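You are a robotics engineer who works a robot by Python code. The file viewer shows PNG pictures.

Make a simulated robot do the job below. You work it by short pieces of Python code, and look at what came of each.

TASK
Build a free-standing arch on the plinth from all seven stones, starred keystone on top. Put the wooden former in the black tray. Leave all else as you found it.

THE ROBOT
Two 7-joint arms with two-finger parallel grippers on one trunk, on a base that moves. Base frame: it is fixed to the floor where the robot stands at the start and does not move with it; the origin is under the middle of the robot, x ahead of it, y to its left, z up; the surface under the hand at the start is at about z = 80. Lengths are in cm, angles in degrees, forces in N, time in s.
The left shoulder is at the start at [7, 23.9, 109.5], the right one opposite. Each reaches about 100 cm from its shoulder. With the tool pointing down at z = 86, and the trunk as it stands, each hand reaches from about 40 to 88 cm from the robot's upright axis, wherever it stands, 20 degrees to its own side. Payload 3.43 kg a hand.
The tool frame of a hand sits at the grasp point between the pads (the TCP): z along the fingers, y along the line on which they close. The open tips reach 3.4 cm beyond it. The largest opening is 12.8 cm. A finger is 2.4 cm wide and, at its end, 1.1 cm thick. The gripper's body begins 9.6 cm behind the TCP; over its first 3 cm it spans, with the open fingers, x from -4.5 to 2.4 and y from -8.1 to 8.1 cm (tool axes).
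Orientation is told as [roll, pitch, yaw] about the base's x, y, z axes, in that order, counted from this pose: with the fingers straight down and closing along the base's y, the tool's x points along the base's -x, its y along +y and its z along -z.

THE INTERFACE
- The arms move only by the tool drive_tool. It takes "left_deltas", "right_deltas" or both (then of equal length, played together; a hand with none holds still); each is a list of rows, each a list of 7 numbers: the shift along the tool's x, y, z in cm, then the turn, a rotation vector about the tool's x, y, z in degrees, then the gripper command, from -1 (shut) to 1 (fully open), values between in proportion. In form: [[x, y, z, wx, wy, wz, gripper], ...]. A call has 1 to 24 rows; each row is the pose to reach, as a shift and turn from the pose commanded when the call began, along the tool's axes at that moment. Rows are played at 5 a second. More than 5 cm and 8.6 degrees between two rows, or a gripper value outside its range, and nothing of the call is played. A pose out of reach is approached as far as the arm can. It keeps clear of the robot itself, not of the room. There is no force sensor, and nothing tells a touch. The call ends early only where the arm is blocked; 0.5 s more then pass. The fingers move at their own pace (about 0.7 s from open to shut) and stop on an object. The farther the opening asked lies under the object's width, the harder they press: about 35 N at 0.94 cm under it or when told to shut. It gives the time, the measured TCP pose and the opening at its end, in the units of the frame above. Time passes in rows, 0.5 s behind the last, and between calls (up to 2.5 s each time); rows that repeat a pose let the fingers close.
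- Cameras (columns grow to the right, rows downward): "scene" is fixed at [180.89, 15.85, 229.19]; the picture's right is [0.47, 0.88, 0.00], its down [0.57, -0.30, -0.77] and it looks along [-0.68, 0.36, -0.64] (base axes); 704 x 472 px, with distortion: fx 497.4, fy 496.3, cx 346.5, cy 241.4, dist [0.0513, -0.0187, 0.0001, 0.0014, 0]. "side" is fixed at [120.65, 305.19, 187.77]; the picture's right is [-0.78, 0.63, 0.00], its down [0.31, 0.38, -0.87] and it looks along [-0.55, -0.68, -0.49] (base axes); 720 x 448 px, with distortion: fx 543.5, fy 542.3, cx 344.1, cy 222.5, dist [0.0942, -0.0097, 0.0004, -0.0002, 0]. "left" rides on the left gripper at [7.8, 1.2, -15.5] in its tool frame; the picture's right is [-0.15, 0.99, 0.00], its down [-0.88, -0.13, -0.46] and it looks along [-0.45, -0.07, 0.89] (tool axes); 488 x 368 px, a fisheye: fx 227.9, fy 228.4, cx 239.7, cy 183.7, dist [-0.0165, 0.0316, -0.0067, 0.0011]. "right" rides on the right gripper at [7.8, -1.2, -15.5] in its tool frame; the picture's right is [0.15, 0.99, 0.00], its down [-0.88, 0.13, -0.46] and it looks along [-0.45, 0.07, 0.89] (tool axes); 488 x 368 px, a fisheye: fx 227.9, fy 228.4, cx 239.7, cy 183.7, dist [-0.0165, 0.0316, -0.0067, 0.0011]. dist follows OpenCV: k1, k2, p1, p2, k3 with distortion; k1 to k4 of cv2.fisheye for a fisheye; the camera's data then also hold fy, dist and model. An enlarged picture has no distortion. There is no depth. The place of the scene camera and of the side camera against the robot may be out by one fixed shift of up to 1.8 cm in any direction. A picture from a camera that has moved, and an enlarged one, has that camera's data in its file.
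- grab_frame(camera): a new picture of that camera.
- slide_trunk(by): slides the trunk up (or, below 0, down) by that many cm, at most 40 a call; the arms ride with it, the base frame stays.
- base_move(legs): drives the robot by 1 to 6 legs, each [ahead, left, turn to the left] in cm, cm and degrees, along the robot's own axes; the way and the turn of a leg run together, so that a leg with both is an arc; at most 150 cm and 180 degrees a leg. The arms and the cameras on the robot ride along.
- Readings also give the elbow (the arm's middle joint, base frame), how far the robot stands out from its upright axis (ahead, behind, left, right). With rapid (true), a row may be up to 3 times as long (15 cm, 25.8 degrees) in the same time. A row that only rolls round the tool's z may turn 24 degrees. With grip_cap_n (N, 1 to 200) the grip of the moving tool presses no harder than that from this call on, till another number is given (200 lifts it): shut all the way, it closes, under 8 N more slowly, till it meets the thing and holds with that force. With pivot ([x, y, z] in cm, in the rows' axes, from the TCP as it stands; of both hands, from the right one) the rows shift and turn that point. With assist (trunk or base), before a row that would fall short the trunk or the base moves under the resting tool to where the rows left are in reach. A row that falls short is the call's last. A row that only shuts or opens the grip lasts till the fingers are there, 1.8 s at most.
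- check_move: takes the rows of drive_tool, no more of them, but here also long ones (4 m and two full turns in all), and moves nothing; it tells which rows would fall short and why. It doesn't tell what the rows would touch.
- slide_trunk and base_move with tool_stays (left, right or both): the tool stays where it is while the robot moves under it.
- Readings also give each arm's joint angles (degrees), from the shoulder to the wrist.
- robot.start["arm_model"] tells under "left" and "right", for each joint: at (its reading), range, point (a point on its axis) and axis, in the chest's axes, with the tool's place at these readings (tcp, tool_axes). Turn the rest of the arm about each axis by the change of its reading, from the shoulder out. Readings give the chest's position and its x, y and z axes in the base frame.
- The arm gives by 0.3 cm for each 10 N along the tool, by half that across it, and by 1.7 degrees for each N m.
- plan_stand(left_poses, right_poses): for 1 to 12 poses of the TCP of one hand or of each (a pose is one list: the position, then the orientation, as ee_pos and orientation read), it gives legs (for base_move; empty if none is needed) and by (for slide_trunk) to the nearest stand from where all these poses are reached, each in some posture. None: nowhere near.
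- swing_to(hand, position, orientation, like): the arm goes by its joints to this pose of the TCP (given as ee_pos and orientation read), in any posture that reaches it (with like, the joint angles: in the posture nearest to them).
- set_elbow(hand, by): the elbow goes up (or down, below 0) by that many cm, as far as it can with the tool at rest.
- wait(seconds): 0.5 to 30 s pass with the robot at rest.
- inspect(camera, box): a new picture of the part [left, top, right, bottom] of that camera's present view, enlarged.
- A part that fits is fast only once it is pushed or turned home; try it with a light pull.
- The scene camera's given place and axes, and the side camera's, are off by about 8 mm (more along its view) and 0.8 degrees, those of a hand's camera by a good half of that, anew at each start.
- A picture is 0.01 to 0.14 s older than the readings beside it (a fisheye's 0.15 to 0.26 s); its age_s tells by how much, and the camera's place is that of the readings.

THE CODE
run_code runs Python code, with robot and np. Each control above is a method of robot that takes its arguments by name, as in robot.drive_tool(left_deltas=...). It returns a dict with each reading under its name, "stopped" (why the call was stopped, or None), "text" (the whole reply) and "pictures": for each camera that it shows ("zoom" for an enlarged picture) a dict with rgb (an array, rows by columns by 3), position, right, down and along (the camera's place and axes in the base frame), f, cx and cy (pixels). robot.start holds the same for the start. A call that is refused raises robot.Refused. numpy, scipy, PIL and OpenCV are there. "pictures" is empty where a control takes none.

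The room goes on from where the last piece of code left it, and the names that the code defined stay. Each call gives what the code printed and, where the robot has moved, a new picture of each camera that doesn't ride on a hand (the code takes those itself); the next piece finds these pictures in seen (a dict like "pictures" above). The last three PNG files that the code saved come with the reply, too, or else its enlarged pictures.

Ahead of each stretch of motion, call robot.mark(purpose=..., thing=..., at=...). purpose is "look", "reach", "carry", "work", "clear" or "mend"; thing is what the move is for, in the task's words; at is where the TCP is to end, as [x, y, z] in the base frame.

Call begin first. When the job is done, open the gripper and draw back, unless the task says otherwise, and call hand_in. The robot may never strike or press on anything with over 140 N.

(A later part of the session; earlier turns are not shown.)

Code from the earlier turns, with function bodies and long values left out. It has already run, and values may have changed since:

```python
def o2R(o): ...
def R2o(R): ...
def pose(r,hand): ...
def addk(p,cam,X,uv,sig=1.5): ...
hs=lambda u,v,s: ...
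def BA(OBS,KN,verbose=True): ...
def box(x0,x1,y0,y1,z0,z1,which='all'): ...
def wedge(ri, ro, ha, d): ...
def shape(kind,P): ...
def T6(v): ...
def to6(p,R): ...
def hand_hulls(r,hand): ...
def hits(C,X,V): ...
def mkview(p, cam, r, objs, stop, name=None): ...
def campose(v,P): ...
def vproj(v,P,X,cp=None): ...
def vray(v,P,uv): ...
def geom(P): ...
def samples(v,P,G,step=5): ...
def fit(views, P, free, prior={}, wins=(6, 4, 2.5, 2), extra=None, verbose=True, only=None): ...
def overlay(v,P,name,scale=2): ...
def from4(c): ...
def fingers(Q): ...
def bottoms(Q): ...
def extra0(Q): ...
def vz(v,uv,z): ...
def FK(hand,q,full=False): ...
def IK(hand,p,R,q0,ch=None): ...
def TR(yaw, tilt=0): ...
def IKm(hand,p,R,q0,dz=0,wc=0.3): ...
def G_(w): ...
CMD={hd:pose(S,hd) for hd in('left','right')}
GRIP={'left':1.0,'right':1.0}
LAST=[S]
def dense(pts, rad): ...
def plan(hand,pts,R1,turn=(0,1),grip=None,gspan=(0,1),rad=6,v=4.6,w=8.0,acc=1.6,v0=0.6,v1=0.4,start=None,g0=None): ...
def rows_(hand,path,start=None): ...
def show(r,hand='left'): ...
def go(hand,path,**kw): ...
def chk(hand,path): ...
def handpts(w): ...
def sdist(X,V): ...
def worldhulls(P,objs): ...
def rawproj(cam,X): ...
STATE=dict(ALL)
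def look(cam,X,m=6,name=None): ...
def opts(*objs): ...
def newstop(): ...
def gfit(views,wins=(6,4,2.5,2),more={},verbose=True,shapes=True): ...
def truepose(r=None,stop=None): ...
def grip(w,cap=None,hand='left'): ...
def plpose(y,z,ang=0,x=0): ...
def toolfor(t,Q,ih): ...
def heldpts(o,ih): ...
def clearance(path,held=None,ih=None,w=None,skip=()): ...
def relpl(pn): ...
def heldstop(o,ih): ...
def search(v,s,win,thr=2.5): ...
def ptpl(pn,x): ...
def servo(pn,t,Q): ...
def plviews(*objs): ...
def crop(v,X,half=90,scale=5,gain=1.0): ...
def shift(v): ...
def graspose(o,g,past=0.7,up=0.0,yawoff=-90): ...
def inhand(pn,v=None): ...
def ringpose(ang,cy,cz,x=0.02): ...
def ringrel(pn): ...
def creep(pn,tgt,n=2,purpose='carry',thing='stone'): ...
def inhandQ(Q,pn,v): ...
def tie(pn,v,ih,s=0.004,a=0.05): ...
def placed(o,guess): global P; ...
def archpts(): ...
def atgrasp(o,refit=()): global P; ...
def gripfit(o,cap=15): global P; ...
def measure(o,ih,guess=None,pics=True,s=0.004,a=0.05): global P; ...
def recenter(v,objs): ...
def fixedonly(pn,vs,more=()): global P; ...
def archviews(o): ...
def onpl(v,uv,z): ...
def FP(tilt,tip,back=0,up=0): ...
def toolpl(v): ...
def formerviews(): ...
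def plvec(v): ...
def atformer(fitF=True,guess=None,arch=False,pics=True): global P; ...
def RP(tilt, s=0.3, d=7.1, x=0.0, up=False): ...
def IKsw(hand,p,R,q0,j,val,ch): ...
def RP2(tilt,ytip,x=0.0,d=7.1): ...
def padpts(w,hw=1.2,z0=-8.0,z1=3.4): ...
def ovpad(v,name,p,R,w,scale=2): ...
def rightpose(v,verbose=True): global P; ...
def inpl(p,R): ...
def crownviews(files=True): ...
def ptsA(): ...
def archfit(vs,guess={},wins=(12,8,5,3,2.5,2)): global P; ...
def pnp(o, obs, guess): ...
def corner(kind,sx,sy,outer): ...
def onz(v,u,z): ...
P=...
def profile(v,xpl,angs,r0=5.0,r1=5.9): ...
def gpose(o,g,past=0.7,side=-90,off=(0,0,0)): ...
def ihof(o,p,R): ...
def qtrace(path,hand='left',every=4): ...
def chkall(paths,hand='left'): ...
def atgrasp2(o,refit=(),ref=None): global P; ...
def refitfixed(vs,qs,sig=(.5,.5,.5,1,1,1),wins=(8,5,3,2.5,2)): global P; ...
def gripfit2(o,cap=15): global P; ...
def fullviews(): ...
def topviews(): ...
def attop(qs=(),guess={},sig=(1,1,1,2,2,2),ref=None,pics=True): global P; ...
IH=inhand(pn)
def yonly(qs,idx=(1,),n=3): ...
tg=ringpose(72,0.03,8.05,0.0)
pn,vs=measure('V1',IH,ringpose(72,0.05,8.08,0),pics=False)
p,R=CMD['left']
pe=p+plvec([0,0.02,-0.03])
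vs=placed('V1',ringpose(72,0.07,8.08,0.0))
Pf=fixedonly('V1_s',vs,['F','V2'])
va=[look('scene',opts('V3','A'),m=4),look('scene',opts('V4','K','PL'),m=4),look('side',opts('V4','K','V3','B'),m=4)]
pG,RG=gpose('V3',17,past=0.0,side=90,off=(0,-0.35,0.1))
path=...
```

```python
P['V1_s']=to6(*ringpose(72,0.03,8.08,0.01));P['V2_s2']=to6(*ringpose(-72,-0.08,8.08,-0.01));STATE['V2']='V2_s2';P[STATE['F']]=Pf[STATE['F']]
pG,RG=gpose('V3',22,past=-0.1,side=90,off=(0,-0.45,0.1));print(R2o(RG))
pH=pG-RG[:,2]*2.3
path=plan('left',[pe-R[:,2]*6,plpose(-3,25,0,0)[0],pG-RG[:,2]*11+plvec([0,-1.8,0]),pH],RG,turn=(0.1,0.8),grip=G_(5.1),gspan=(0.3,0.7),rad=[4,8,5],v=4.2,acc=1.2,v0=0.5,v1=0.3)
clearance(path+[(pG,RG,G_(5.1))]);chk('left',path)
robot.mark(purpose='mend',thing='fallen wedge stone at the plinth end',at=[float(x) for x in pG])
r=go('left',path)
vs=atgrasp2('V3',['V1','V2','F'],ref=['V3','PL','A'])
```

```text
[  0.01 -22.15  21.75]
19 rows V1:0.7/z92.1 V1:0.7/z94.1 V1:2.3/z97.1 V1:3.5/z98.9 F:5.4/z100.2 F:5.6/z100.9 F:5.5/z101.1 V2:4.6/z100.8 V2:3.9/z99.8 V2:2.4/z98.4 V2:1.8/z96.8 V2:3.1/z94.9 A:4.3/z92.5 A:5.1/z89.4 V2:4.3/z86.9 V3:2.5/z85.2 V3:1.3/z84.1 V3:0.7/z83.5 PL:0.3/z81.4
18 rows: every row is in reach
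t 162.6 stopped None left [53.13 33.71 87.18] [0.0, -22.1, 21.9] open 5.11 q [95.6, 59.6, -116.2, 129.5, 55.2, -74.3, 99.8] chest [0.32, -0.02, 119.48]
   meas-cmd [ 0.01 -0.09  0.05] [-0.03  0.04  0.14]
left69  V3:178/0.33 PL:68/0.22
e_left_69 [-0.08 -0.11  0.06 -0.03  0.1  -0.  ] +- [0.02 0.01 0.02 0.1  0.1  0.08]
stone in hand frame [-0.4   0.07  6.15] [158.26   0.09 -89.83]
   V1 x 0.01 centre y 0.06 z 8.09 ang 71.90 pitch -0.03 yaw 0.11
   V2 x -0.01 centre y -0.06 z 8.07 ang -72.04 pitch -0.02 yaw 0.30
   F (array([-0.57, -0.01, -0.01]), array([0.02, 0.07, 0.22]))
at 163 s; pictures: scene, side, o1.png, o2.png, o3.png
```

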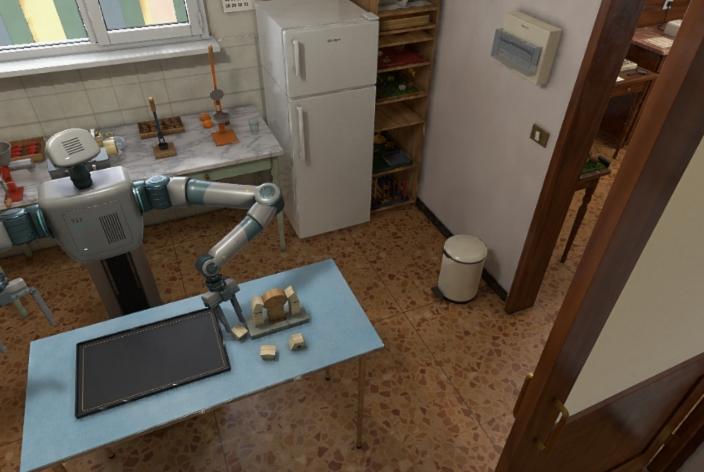

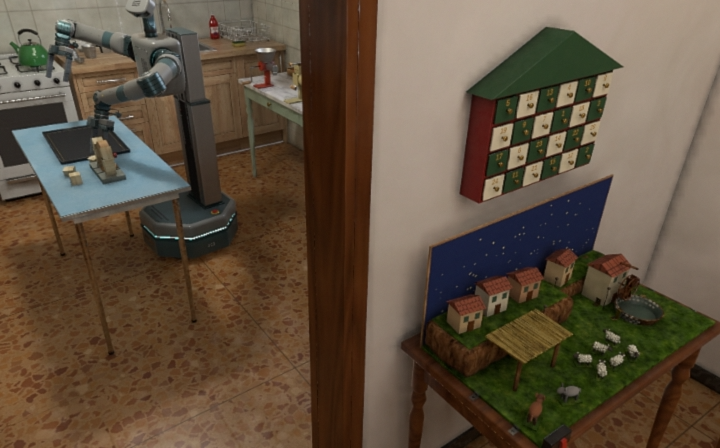

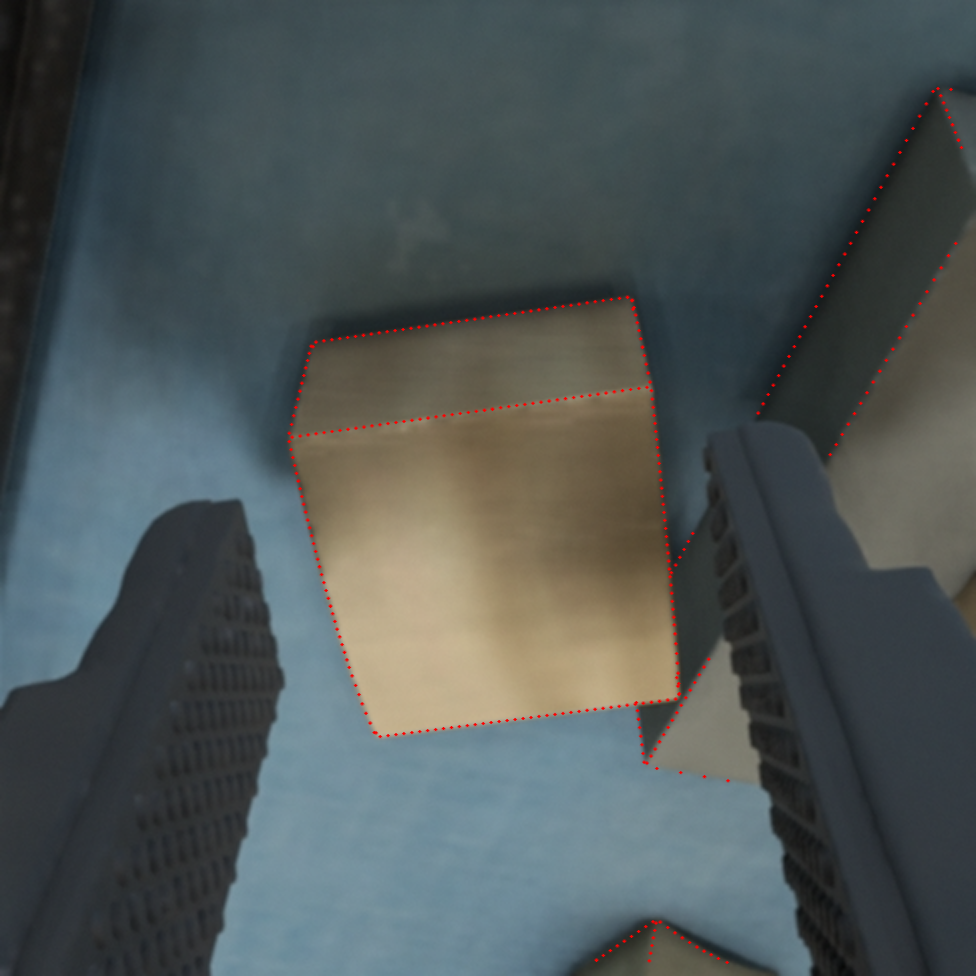

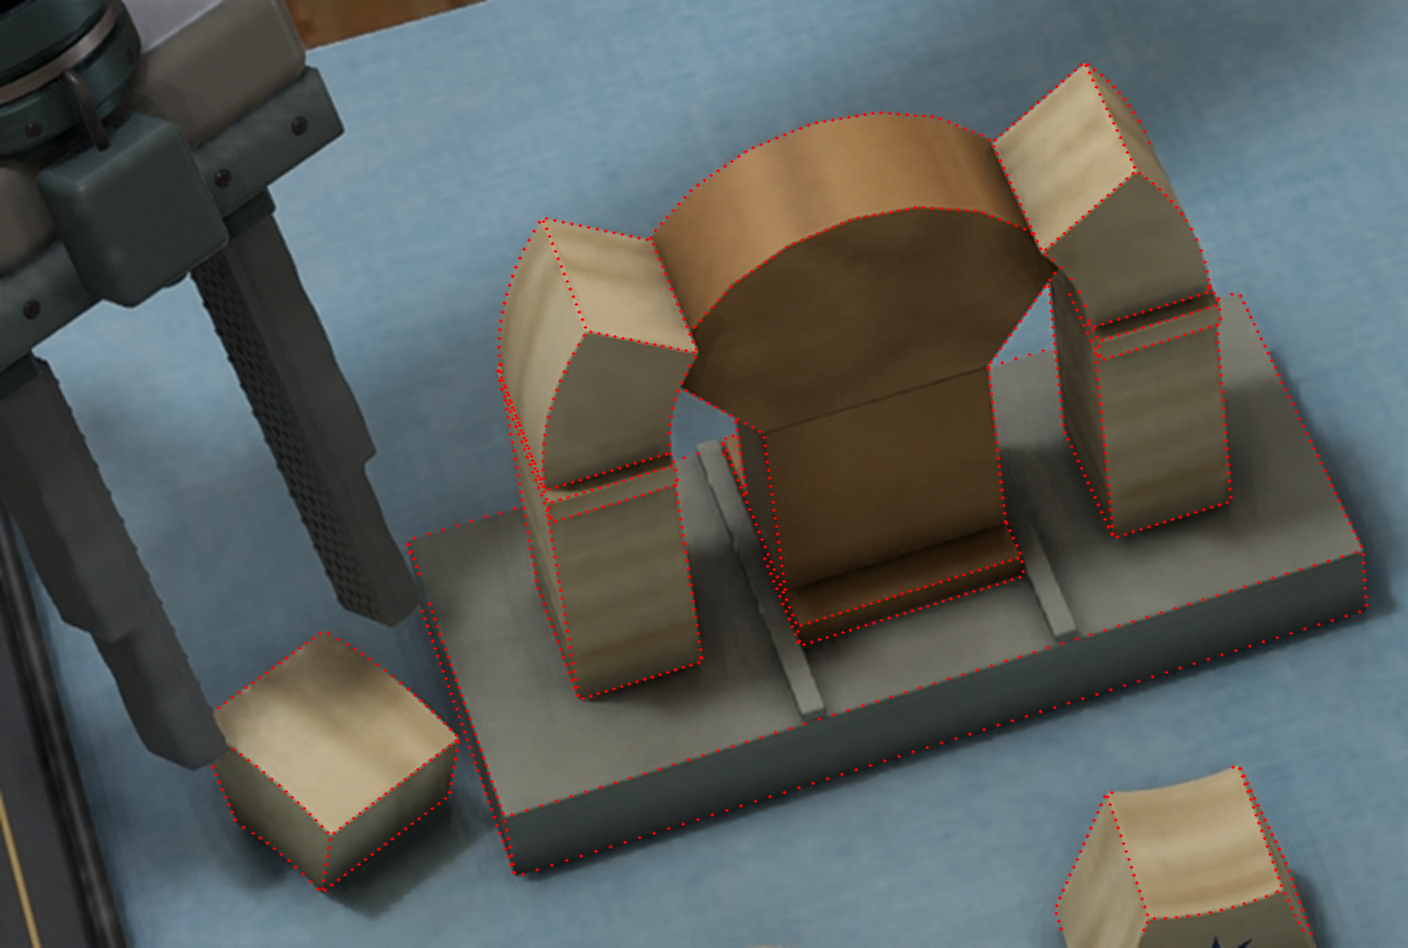

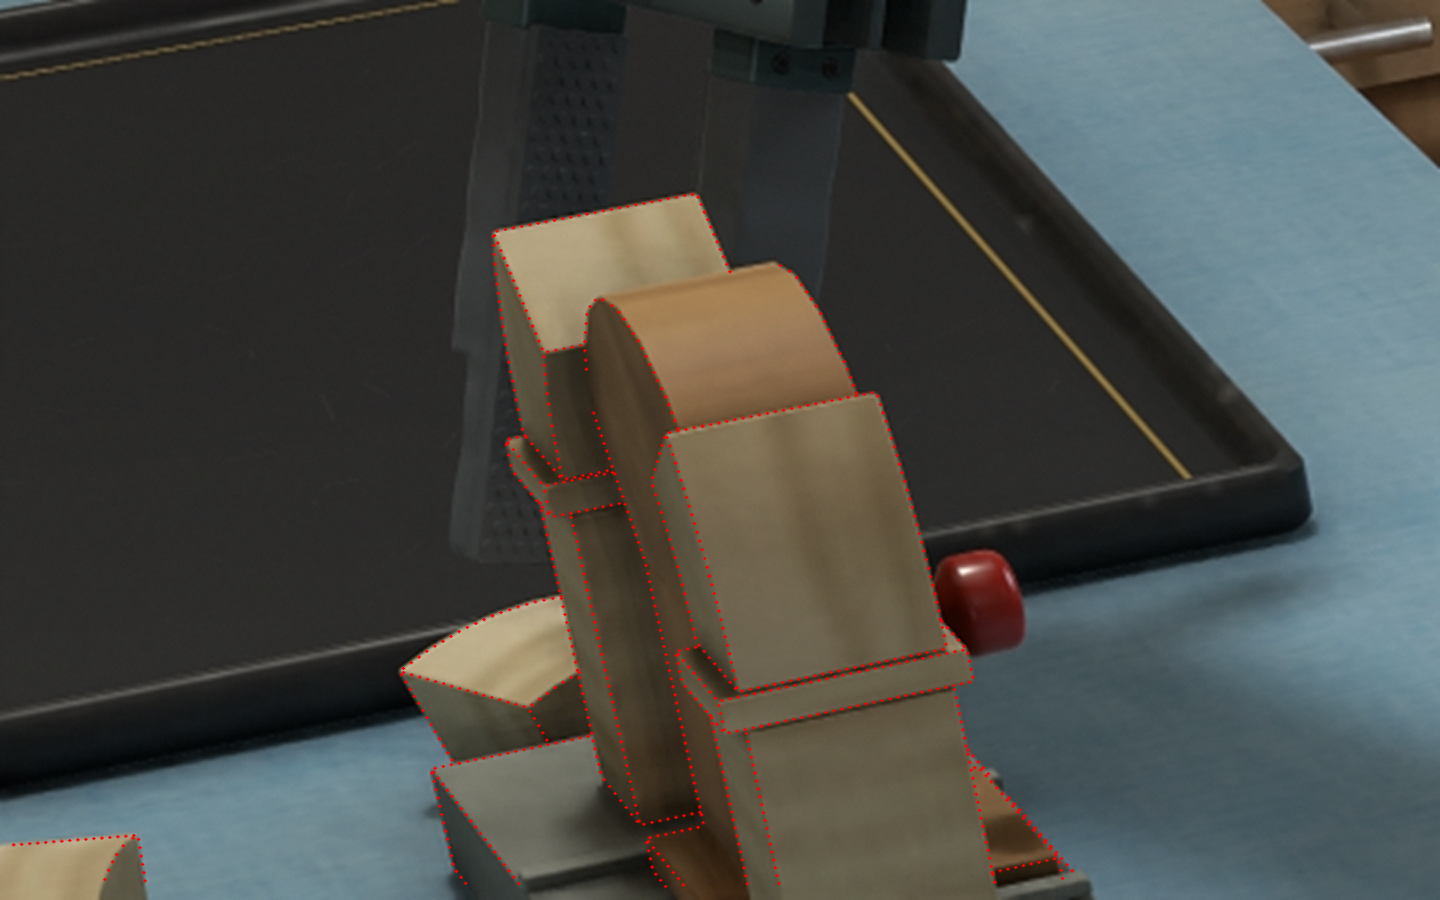

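```python
p,R=CMD['left'];pg=p+R[:,2]*2.45+R[:,1]*0.02
r=go('left',[(p+(pg-p)*f,R,GRIP['left']) for f in(0.35,0.7,0.92,1.0)])
IH=gripfit2('V3')
assert 3.7<LAST[0]['left_opening']<4.4
pT,RT=toolfor(*ringpose(36,0.06+0.15,8.09+0.7,0.0),IH);p0=CMD['left'][0];print(R2o(RT),RT[:,2],RT[:,0])
path=plan('left',[p0+plvec([-1.0,-1.8,8]),plpose(-9,26,0,0)[0],pT+plvec([0,0.5,6.5]),pT],RT,turn=(0.12,0.85),rad=[5,7,4],v=4.2,acc=1.0,v0=0.4,v1=0.2,w=8.2)
clearance(path,'V3',IH,w=4.2);chk('left',path)
```

```text
t 163.9 stopped None left [53.91 34.1  85.07] [0.5, -22.1, 21.9] open 5.12 q [93.0, 58.8, -116.5, 126.8, 53.0, -72.8, 99.6] chest [0.32, -0.01, 119.45]
   meas-cmd [-0.06 -0.06  0.21] [0.4  0.21 0.33]
t 164.9 stopped None left [53.99 34.15 84.73] [0.2, -22.1, 21.8] open 4.17 q [92.6, 58.9, -116.5, 126.6, 52.6, -72.1, 99.4] chest [0.32, 0.0, 119.52]
   meas-cmd [ 0.02 -0.01 -0.13] [0.15 0.11 0.12]
left70  V3:150/0.35
e_left_70 [ 0.08 -0.14 -0.13 -0.06  0.09  0.02] +- [0.02 0.01 0.02 0.11 0.11 0.1 ]
in hand [-0.32  0.06  3.46] [158.15   0.05 -89.81]
[ 0.09 14.15 86.15] [-0.02 -0.24 -0.97] [-0.07 -0.97  0.24]
17 rows PL:0.9/z80.7 PL:1.4/z82.5 PL:3.3/z85.3 A:3.6/z88.9 A:2.8/z92.0 V2:2.7/z94.5 V2:2.9/z96.8 V2:2.9/z98.9 V2:4.1/z100.4 V2:5.9/z101.2 F:5.7/z101.1 F:5.5/z100.8 F:4.9/z99.4 V1:3.0/z97.3 V1:1.7/z95.6 V1:0.8/z94.5 V1:0.5/z94.0
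17 rows: every row is in reach
at 165 s; pictures: scene, side, o1.png
```

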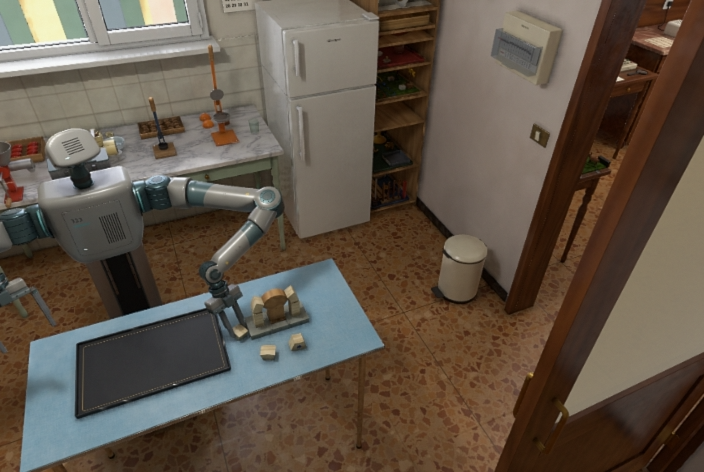

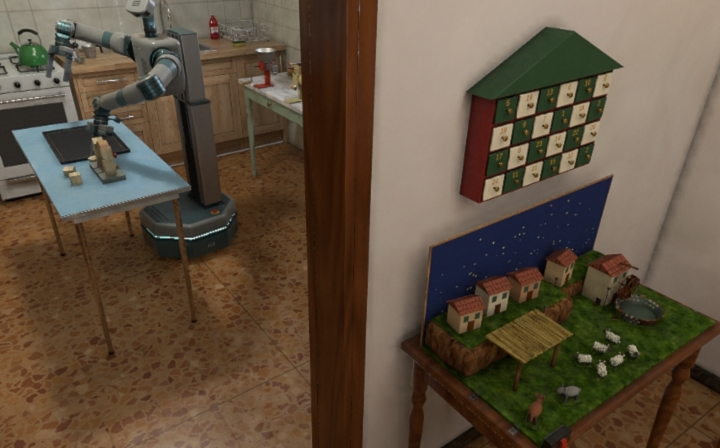

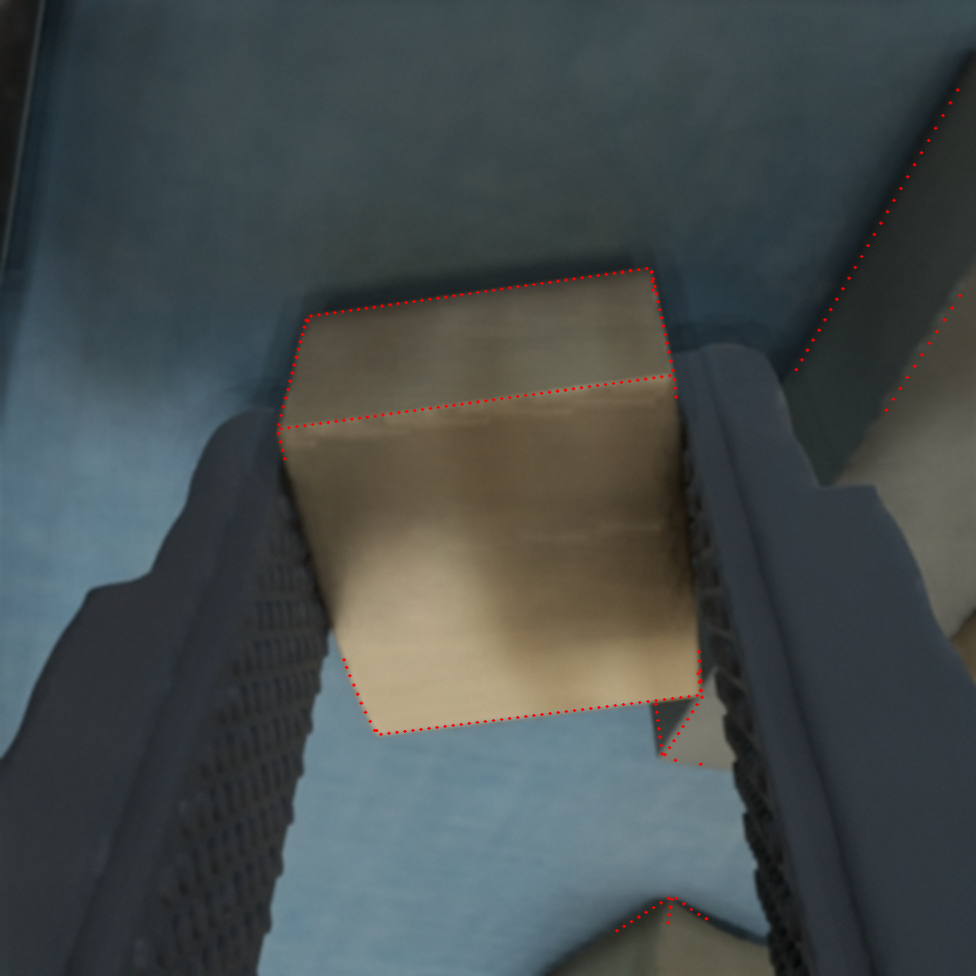

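```python
robot.mark(purpose='mend',thing='wedge stone (left upper place)',at=[float(x) for x in pT])
r=go('left',path)
pn,vs=measure('V3',IH,s=0.03,a=0.3);Pf=fixedonly(pn,vs)
```

```text
t 169.2 stopped None left [56.04 54.88 99.91] [0.3, 14.2, 86.1] open 4.17 q [105.8, 72.7, -105.8, 84.6, 108.8, -87.9, 97.1] chest [0.37, 0.12, 119.56]
   meas-cmd [ 0.18  0.12 -0.14] [-0.04  0.2  -0.1 ]
left71  V3:164/0.26 PL:69/0.24 F:77/0.42
left71  A:28/0.60 K:69/0.29 V2:92/0.32 V3:101/0.20 V4:21/0.40 PL:113/0.38 F:100/0.22
scene71  A:141/0.46 B:153/0.24 V1:74/0.90 V2:163/0.44 V3:116/0.39 PL:53/0.51 F:221/0.31
side71  A:99/0.22 B:115/0.17 V1:125/0.30 V2:45/0.18 V3:83/0.30 PL:33/0.25 F:50/0.21
e_left_71 [ 0.19  0.05 -0.1   0.06  0.04 -0.02] +- [0.01 0.01 0.01 0.04 0.04 0.04]
V3_71 [ 55.99  54.51  96.52 -35.93   0.14  -3.91] +- [0.01 0.01 0.01 0.1  0.17 0.1 ]
x 0.21 centre y 0.51 z 8.70 ang 35.93 pitch 0.14 yaw 0.13 | in hand [-0.31  0.06  3.46] [158.39   0.02 -89.82]
fixed only: x 0.21 centre y 0.49 z 8.70 ang 36.07 pitch 0.16 yaw 0.17
at 169 s; pictures: scene, side, o1.png, o2.png, o3.png
```

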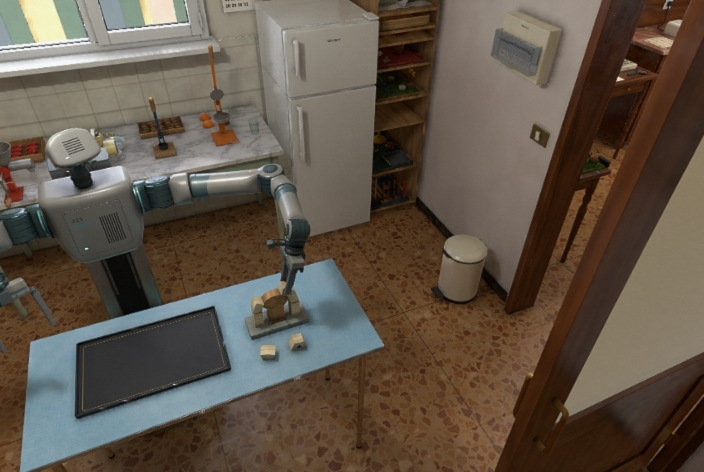

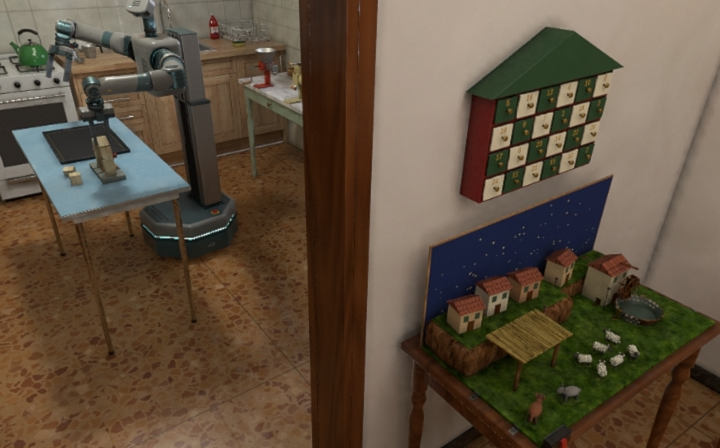

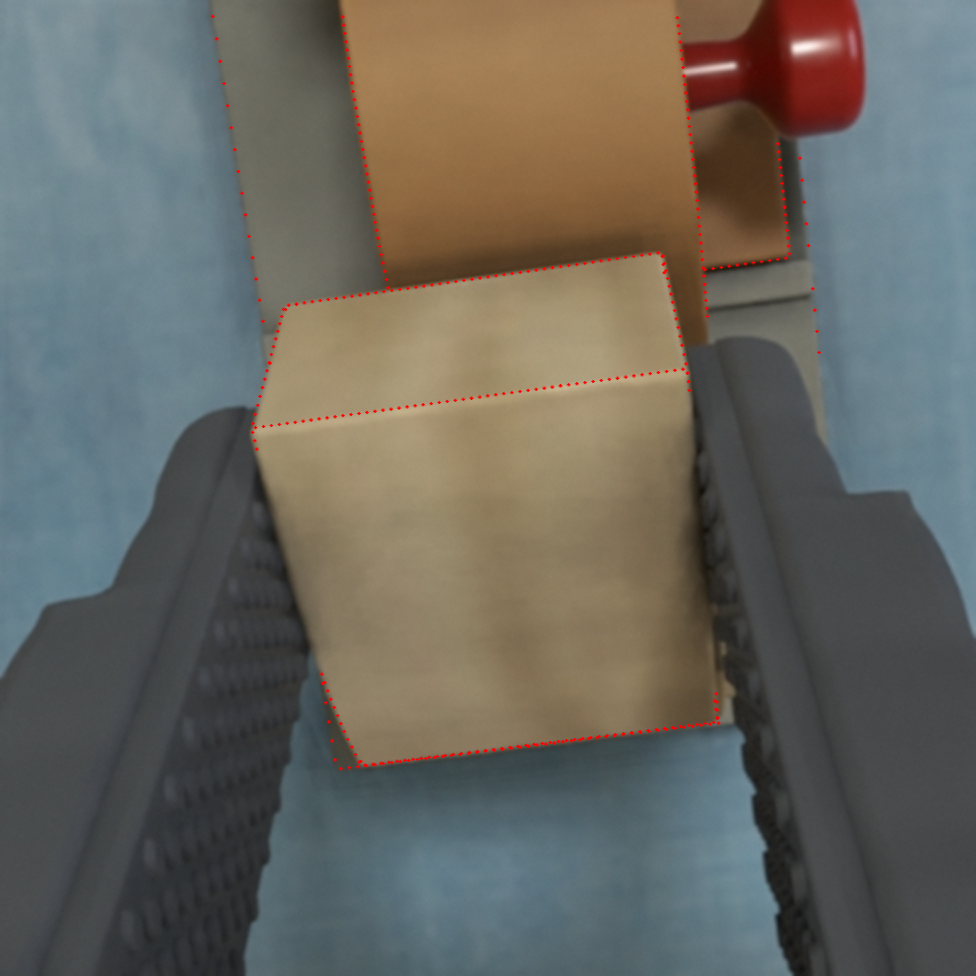

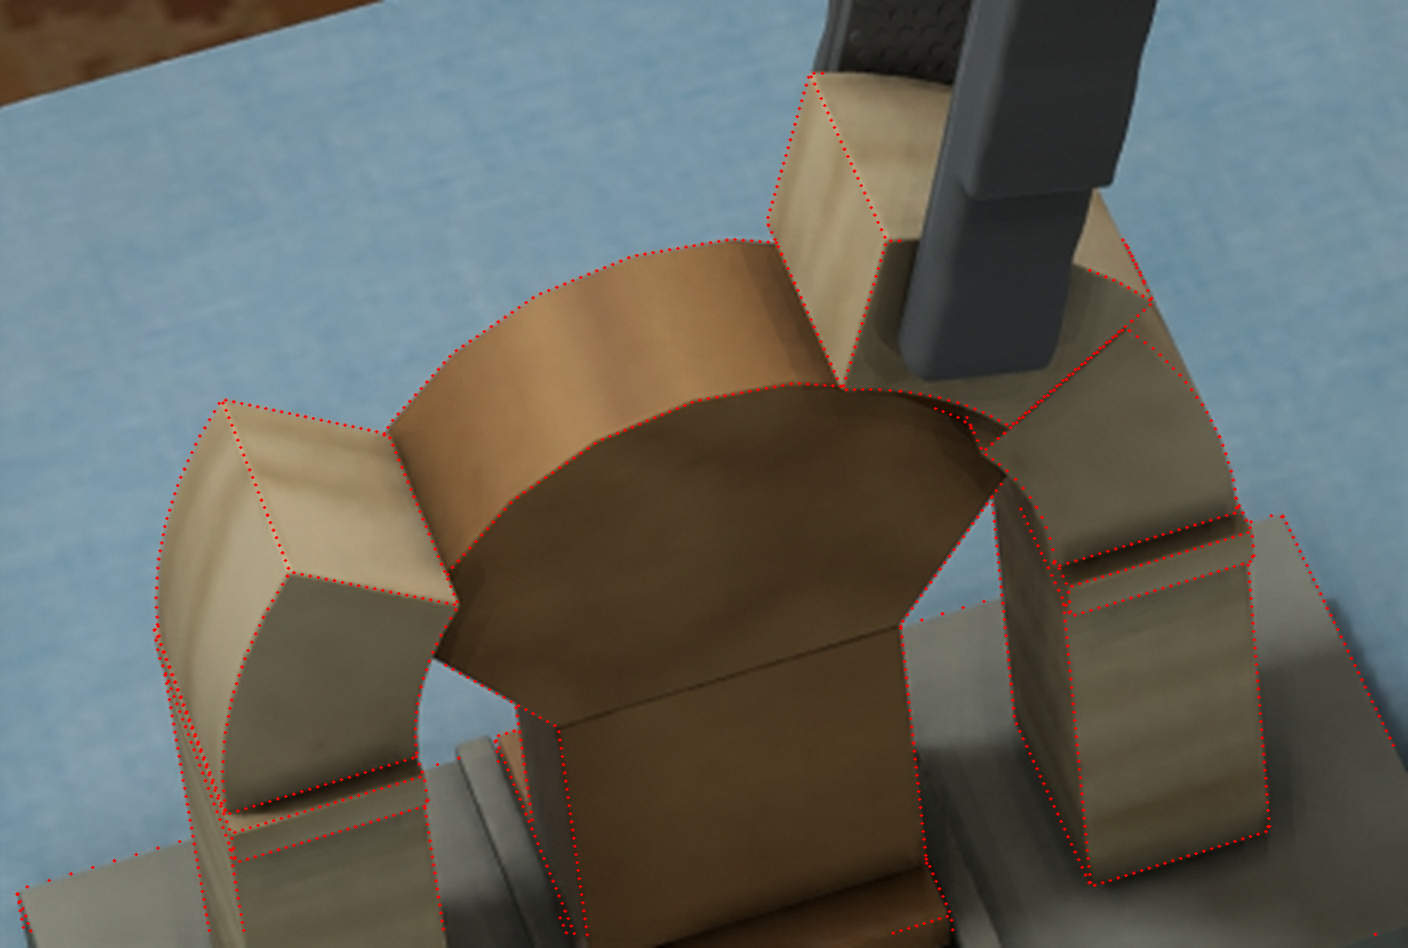

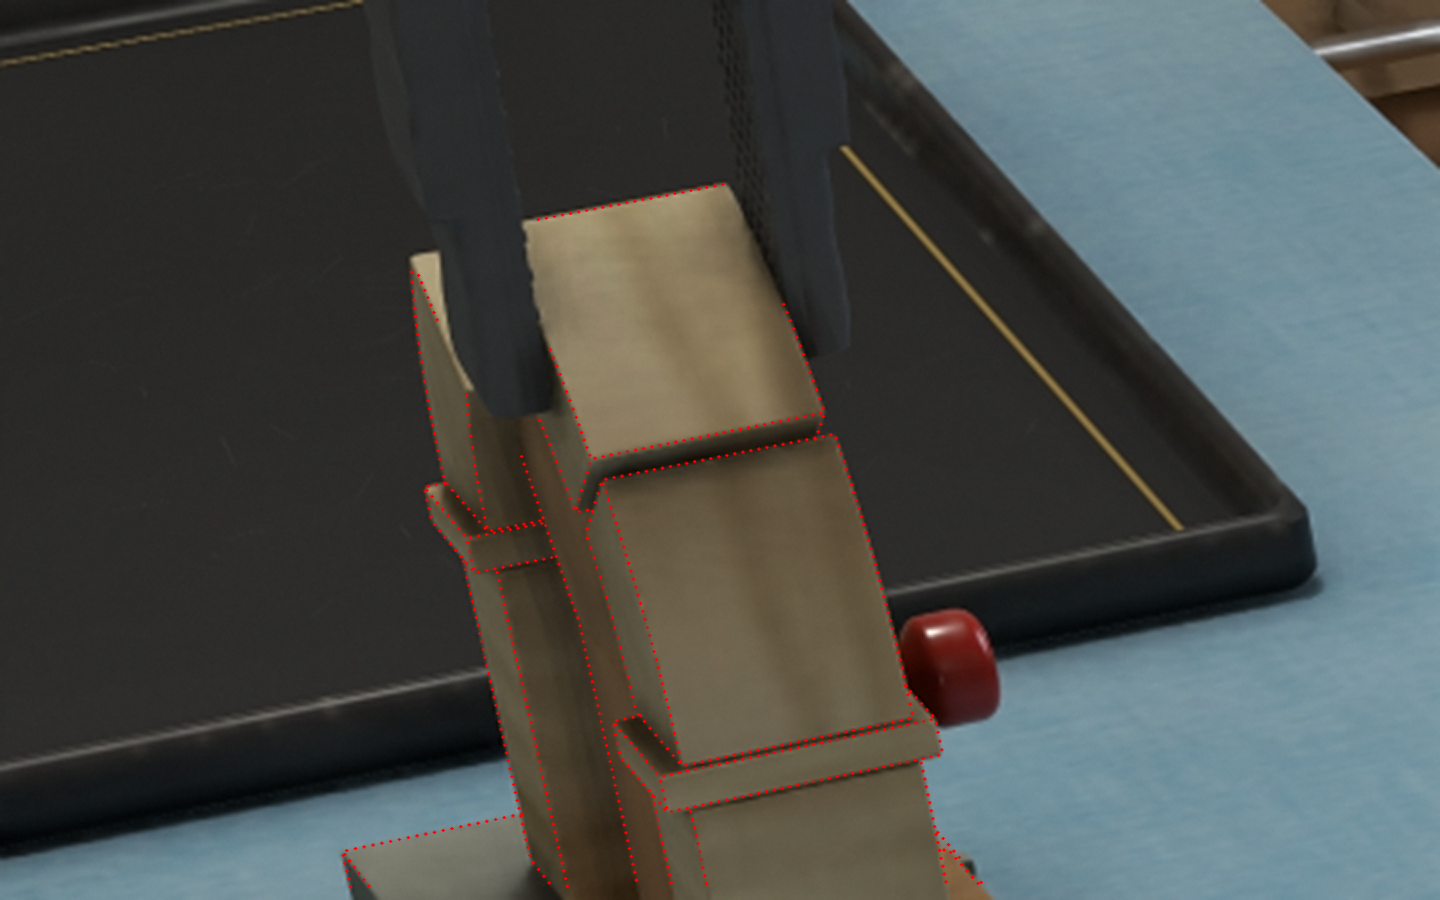

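```python
IH=inhand(pn);tg=ringpose(36,0.07,8.17,0.0)
r=creep(pn,tg,n=3,purpose='mend',thing='wedge stone (left upper place)')
pn,vs=measure('V3',IH,tg);Pf=fixedonly(pn,vs,['V1','V2','F'])
```

```text
shift [-0.24 -0.41 -0.53]
t 170.2 stopped None left [55.78 54.28 99.55] [0.2, 14.2, 86.1] open 4.17 q [105.4, 73.0, -105.8, 86.0, 108.6, -87.2, 98.0] chest [0.37, 0.12, 119.56]
   meas-cmd [ 0.16 -0.07  0.03] [0.04 0.24 0.05]
left72  B:2/0.29 V1:37/0.30 V3:156/0.20 PL:33/0.72 F:73/0.65
left72  A:25/0.35 B:1/0.01 K:68/0.31 V1:23/0.32 V2:93/0.55 V3:97/0.21 V4:16/0.82 PL:89/0.51 F:96/0.37
scene72  A:143/0.62 B:159/0.26 V1:88/0.32 V2:168/0.35 V3:117/0.30 PL:40/0.63 F:219/0.33
side72  A:98/0.24 B:116/0.19 V1:126/0.25 V2:62/0.27 V3:79/0.29 PL:33/0.25 F:49/0.23
e_left_72 [0.13 0.14 0.02 0.04 0.06 0.1 ] +- [0.01 0.01 0.01 0.05 0.04 0.04]
V3_72 [ 55.75  54.01  96.12 -35.89   0.08  -3.86] +- [0.01 0.01 0.01 0.07 0.06 0.06]
x 0.01 centre y -0.00 z 8.30 ang 35.89 pitch 0.08 yaw 0.19 | in hand [-0.31  0.06  3.46] [158.39   0.02 -89.82]
fixed only: x 0.00 centre y -0.02 z 8.30 ang 36.04 pitch 0.07 yaw 0.18
   V1 x 0.01 centre y 0.06 z 8.09 ang 71.96 pitch 0.02 yaw 0.08
   V2 x -0.01 centre y -0.07 z 8.07 ang -71.89 pitch 0.04 yaw 0.23
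   F (array([-0.55, -0.01, -0.  ]), array([ 0.04, -0.  ,  0.13]))
at 170 s; pictures: scene, side, o1.png, o2.png, o3.png
```

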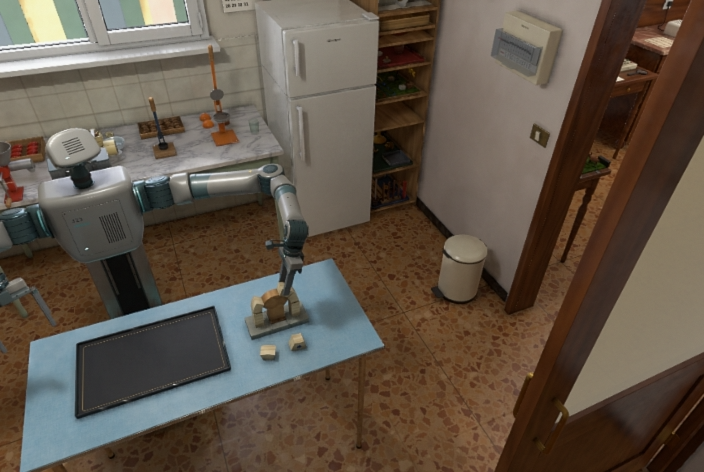

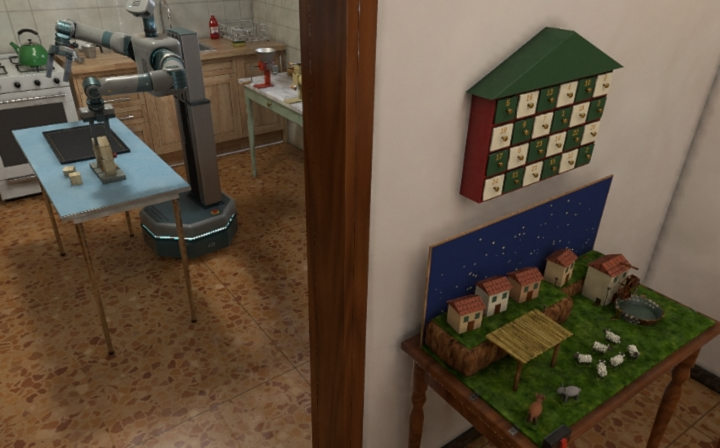

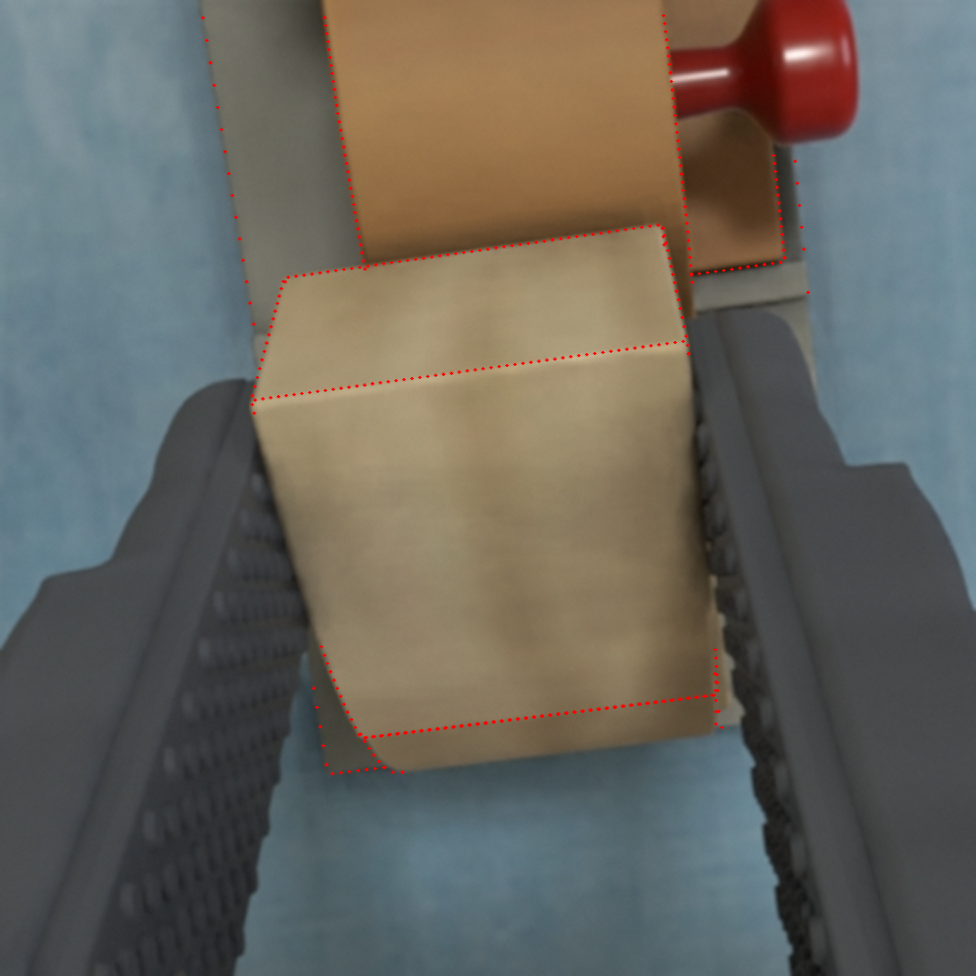

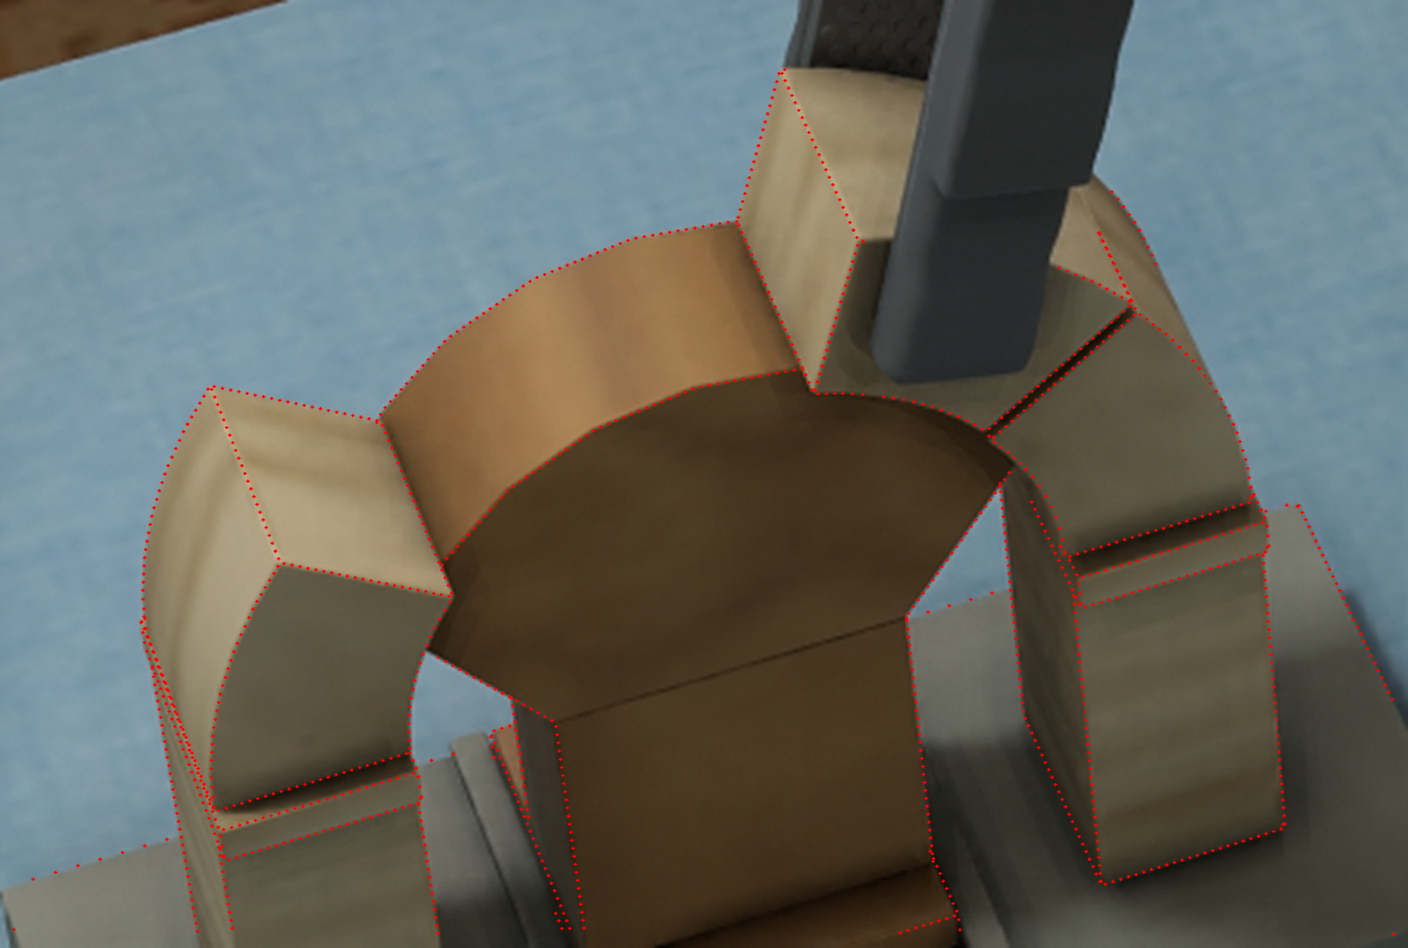

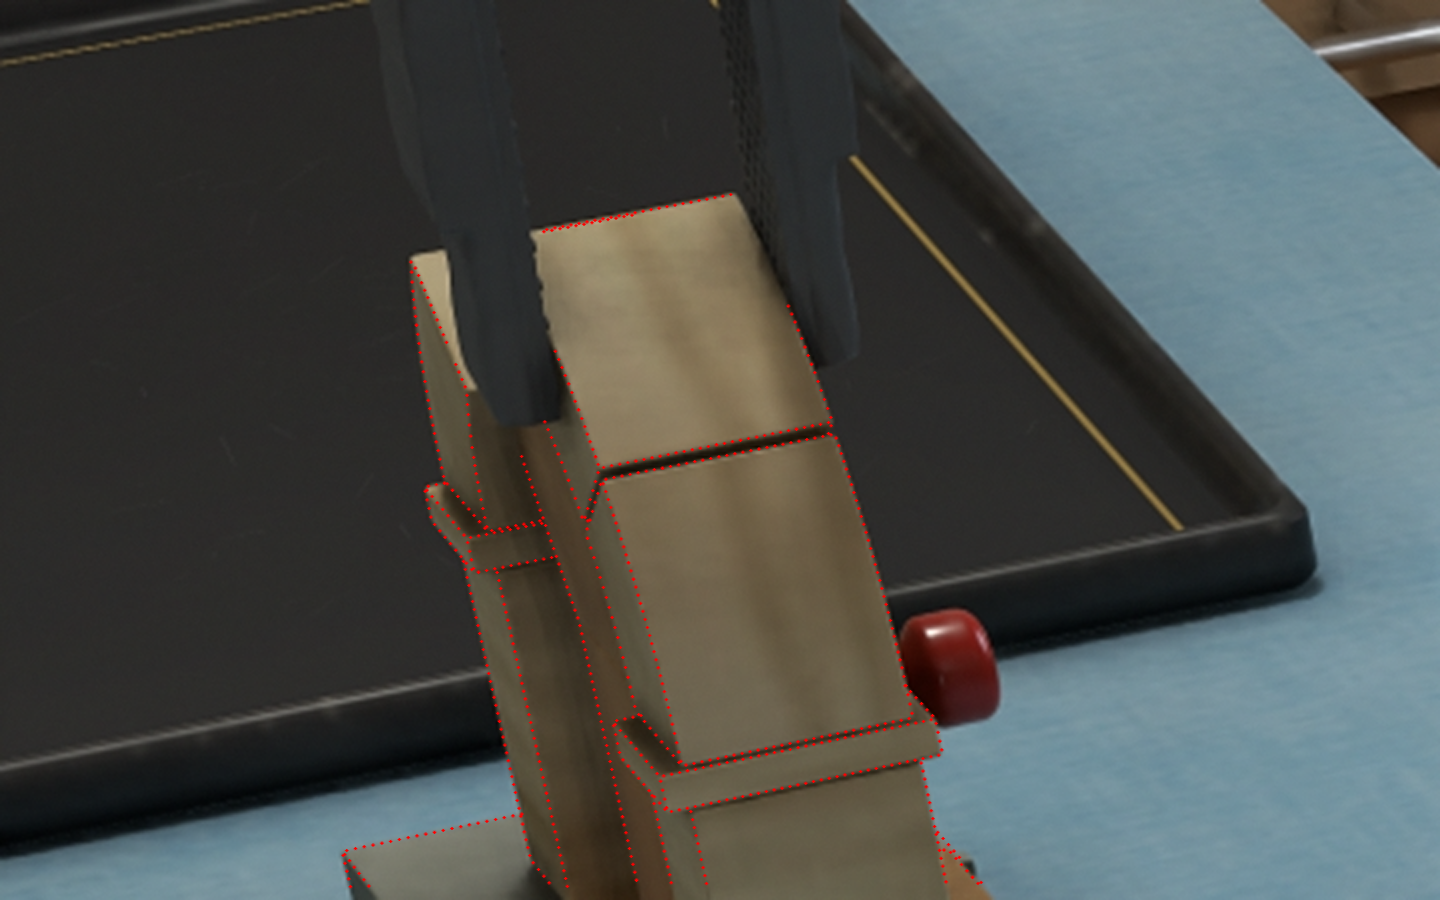

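```python
tg=ringpose(36,0.05,8.12,0.0)
r=creep(pn,tg,n=1,purpose='mend',thing='wedge stone (left upper place)')
pn,vs=measure('V3',IH,tg,pics=False);Pf=fixedonly(pn,vs,['V1','V2','F'])
```

```text
shift [-0.    0.07 -0.19]
t 171.0 stopped None left [55.63 54.26 99.47] [0.0, 14.5, 85.7] open 4.17 q [105.2, 73.3, -105.7, 86.1, 108.6, -86.9, 97.4] chest [0.35, 0.1, 119.57]
   meas-cmd [ 0.02 -0.16  0.14] [-0.16  0.14 -0.11]
left73  B:2/1.65 V1:43/0.88 V3:157/0.24 PL:33/0.92 F:71/0.53
left73  A:41/0.76 B:1/0.75 K:73/0.36 V1:30/1.38 V2:94/0.24 V3:95/0.34 V4:19/0.45 PL:89/0.56 F:96/0.27
scene73  A:144/0.62 B:161/0.27 V1:90/0.39 V2:168/0.36 V3:118/0.30 PL:41/0.62 F:218/0.32
side73  A:99/0.25 B:117/0.14 V1:126/0.33 V2:67/0.19 V3:73/0.22 PL:33/0.27 F:49/0.20
e_left_73 [ 0.12  0.05 -0.06  0.03  0.03 -0.04] +- [0.01 0.01 0.01 0.05 0.04 0.04]
V3_73 [ 55.62  54.04  95.97 -36.06  -0.27  -4.43] +- [0.01 0.01 0.01 0.06 0.06 0.06]
x -0.12 centre y -0.00 z 8.16 ang 36.06 pitch -0.27 yaw -0.39 | in hand [-0.31  0.06  3.46] [158.4    0.02 -89.82]
fixed only: x -0.12 centre y 0.01 z 8.15 ang 35.94 pitch -0.25 yaw -0.30
   V1 x 0.01 centre y 0.06 z 8.10 ang 72.05 pitch -0.06 yaw 0.04
   V2 x -0.01 centre y -0.07 z 8.06 ang -71.88 pitch 0.01 yaw 0.23
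   F (array([-0.55, -0.01, -0.  ]), array([0.05, 0.01, 0.14]))
at 171 s; pictures: scene, side, 528_zoom.png, 529_zoom.png, 530_zoom.png
```

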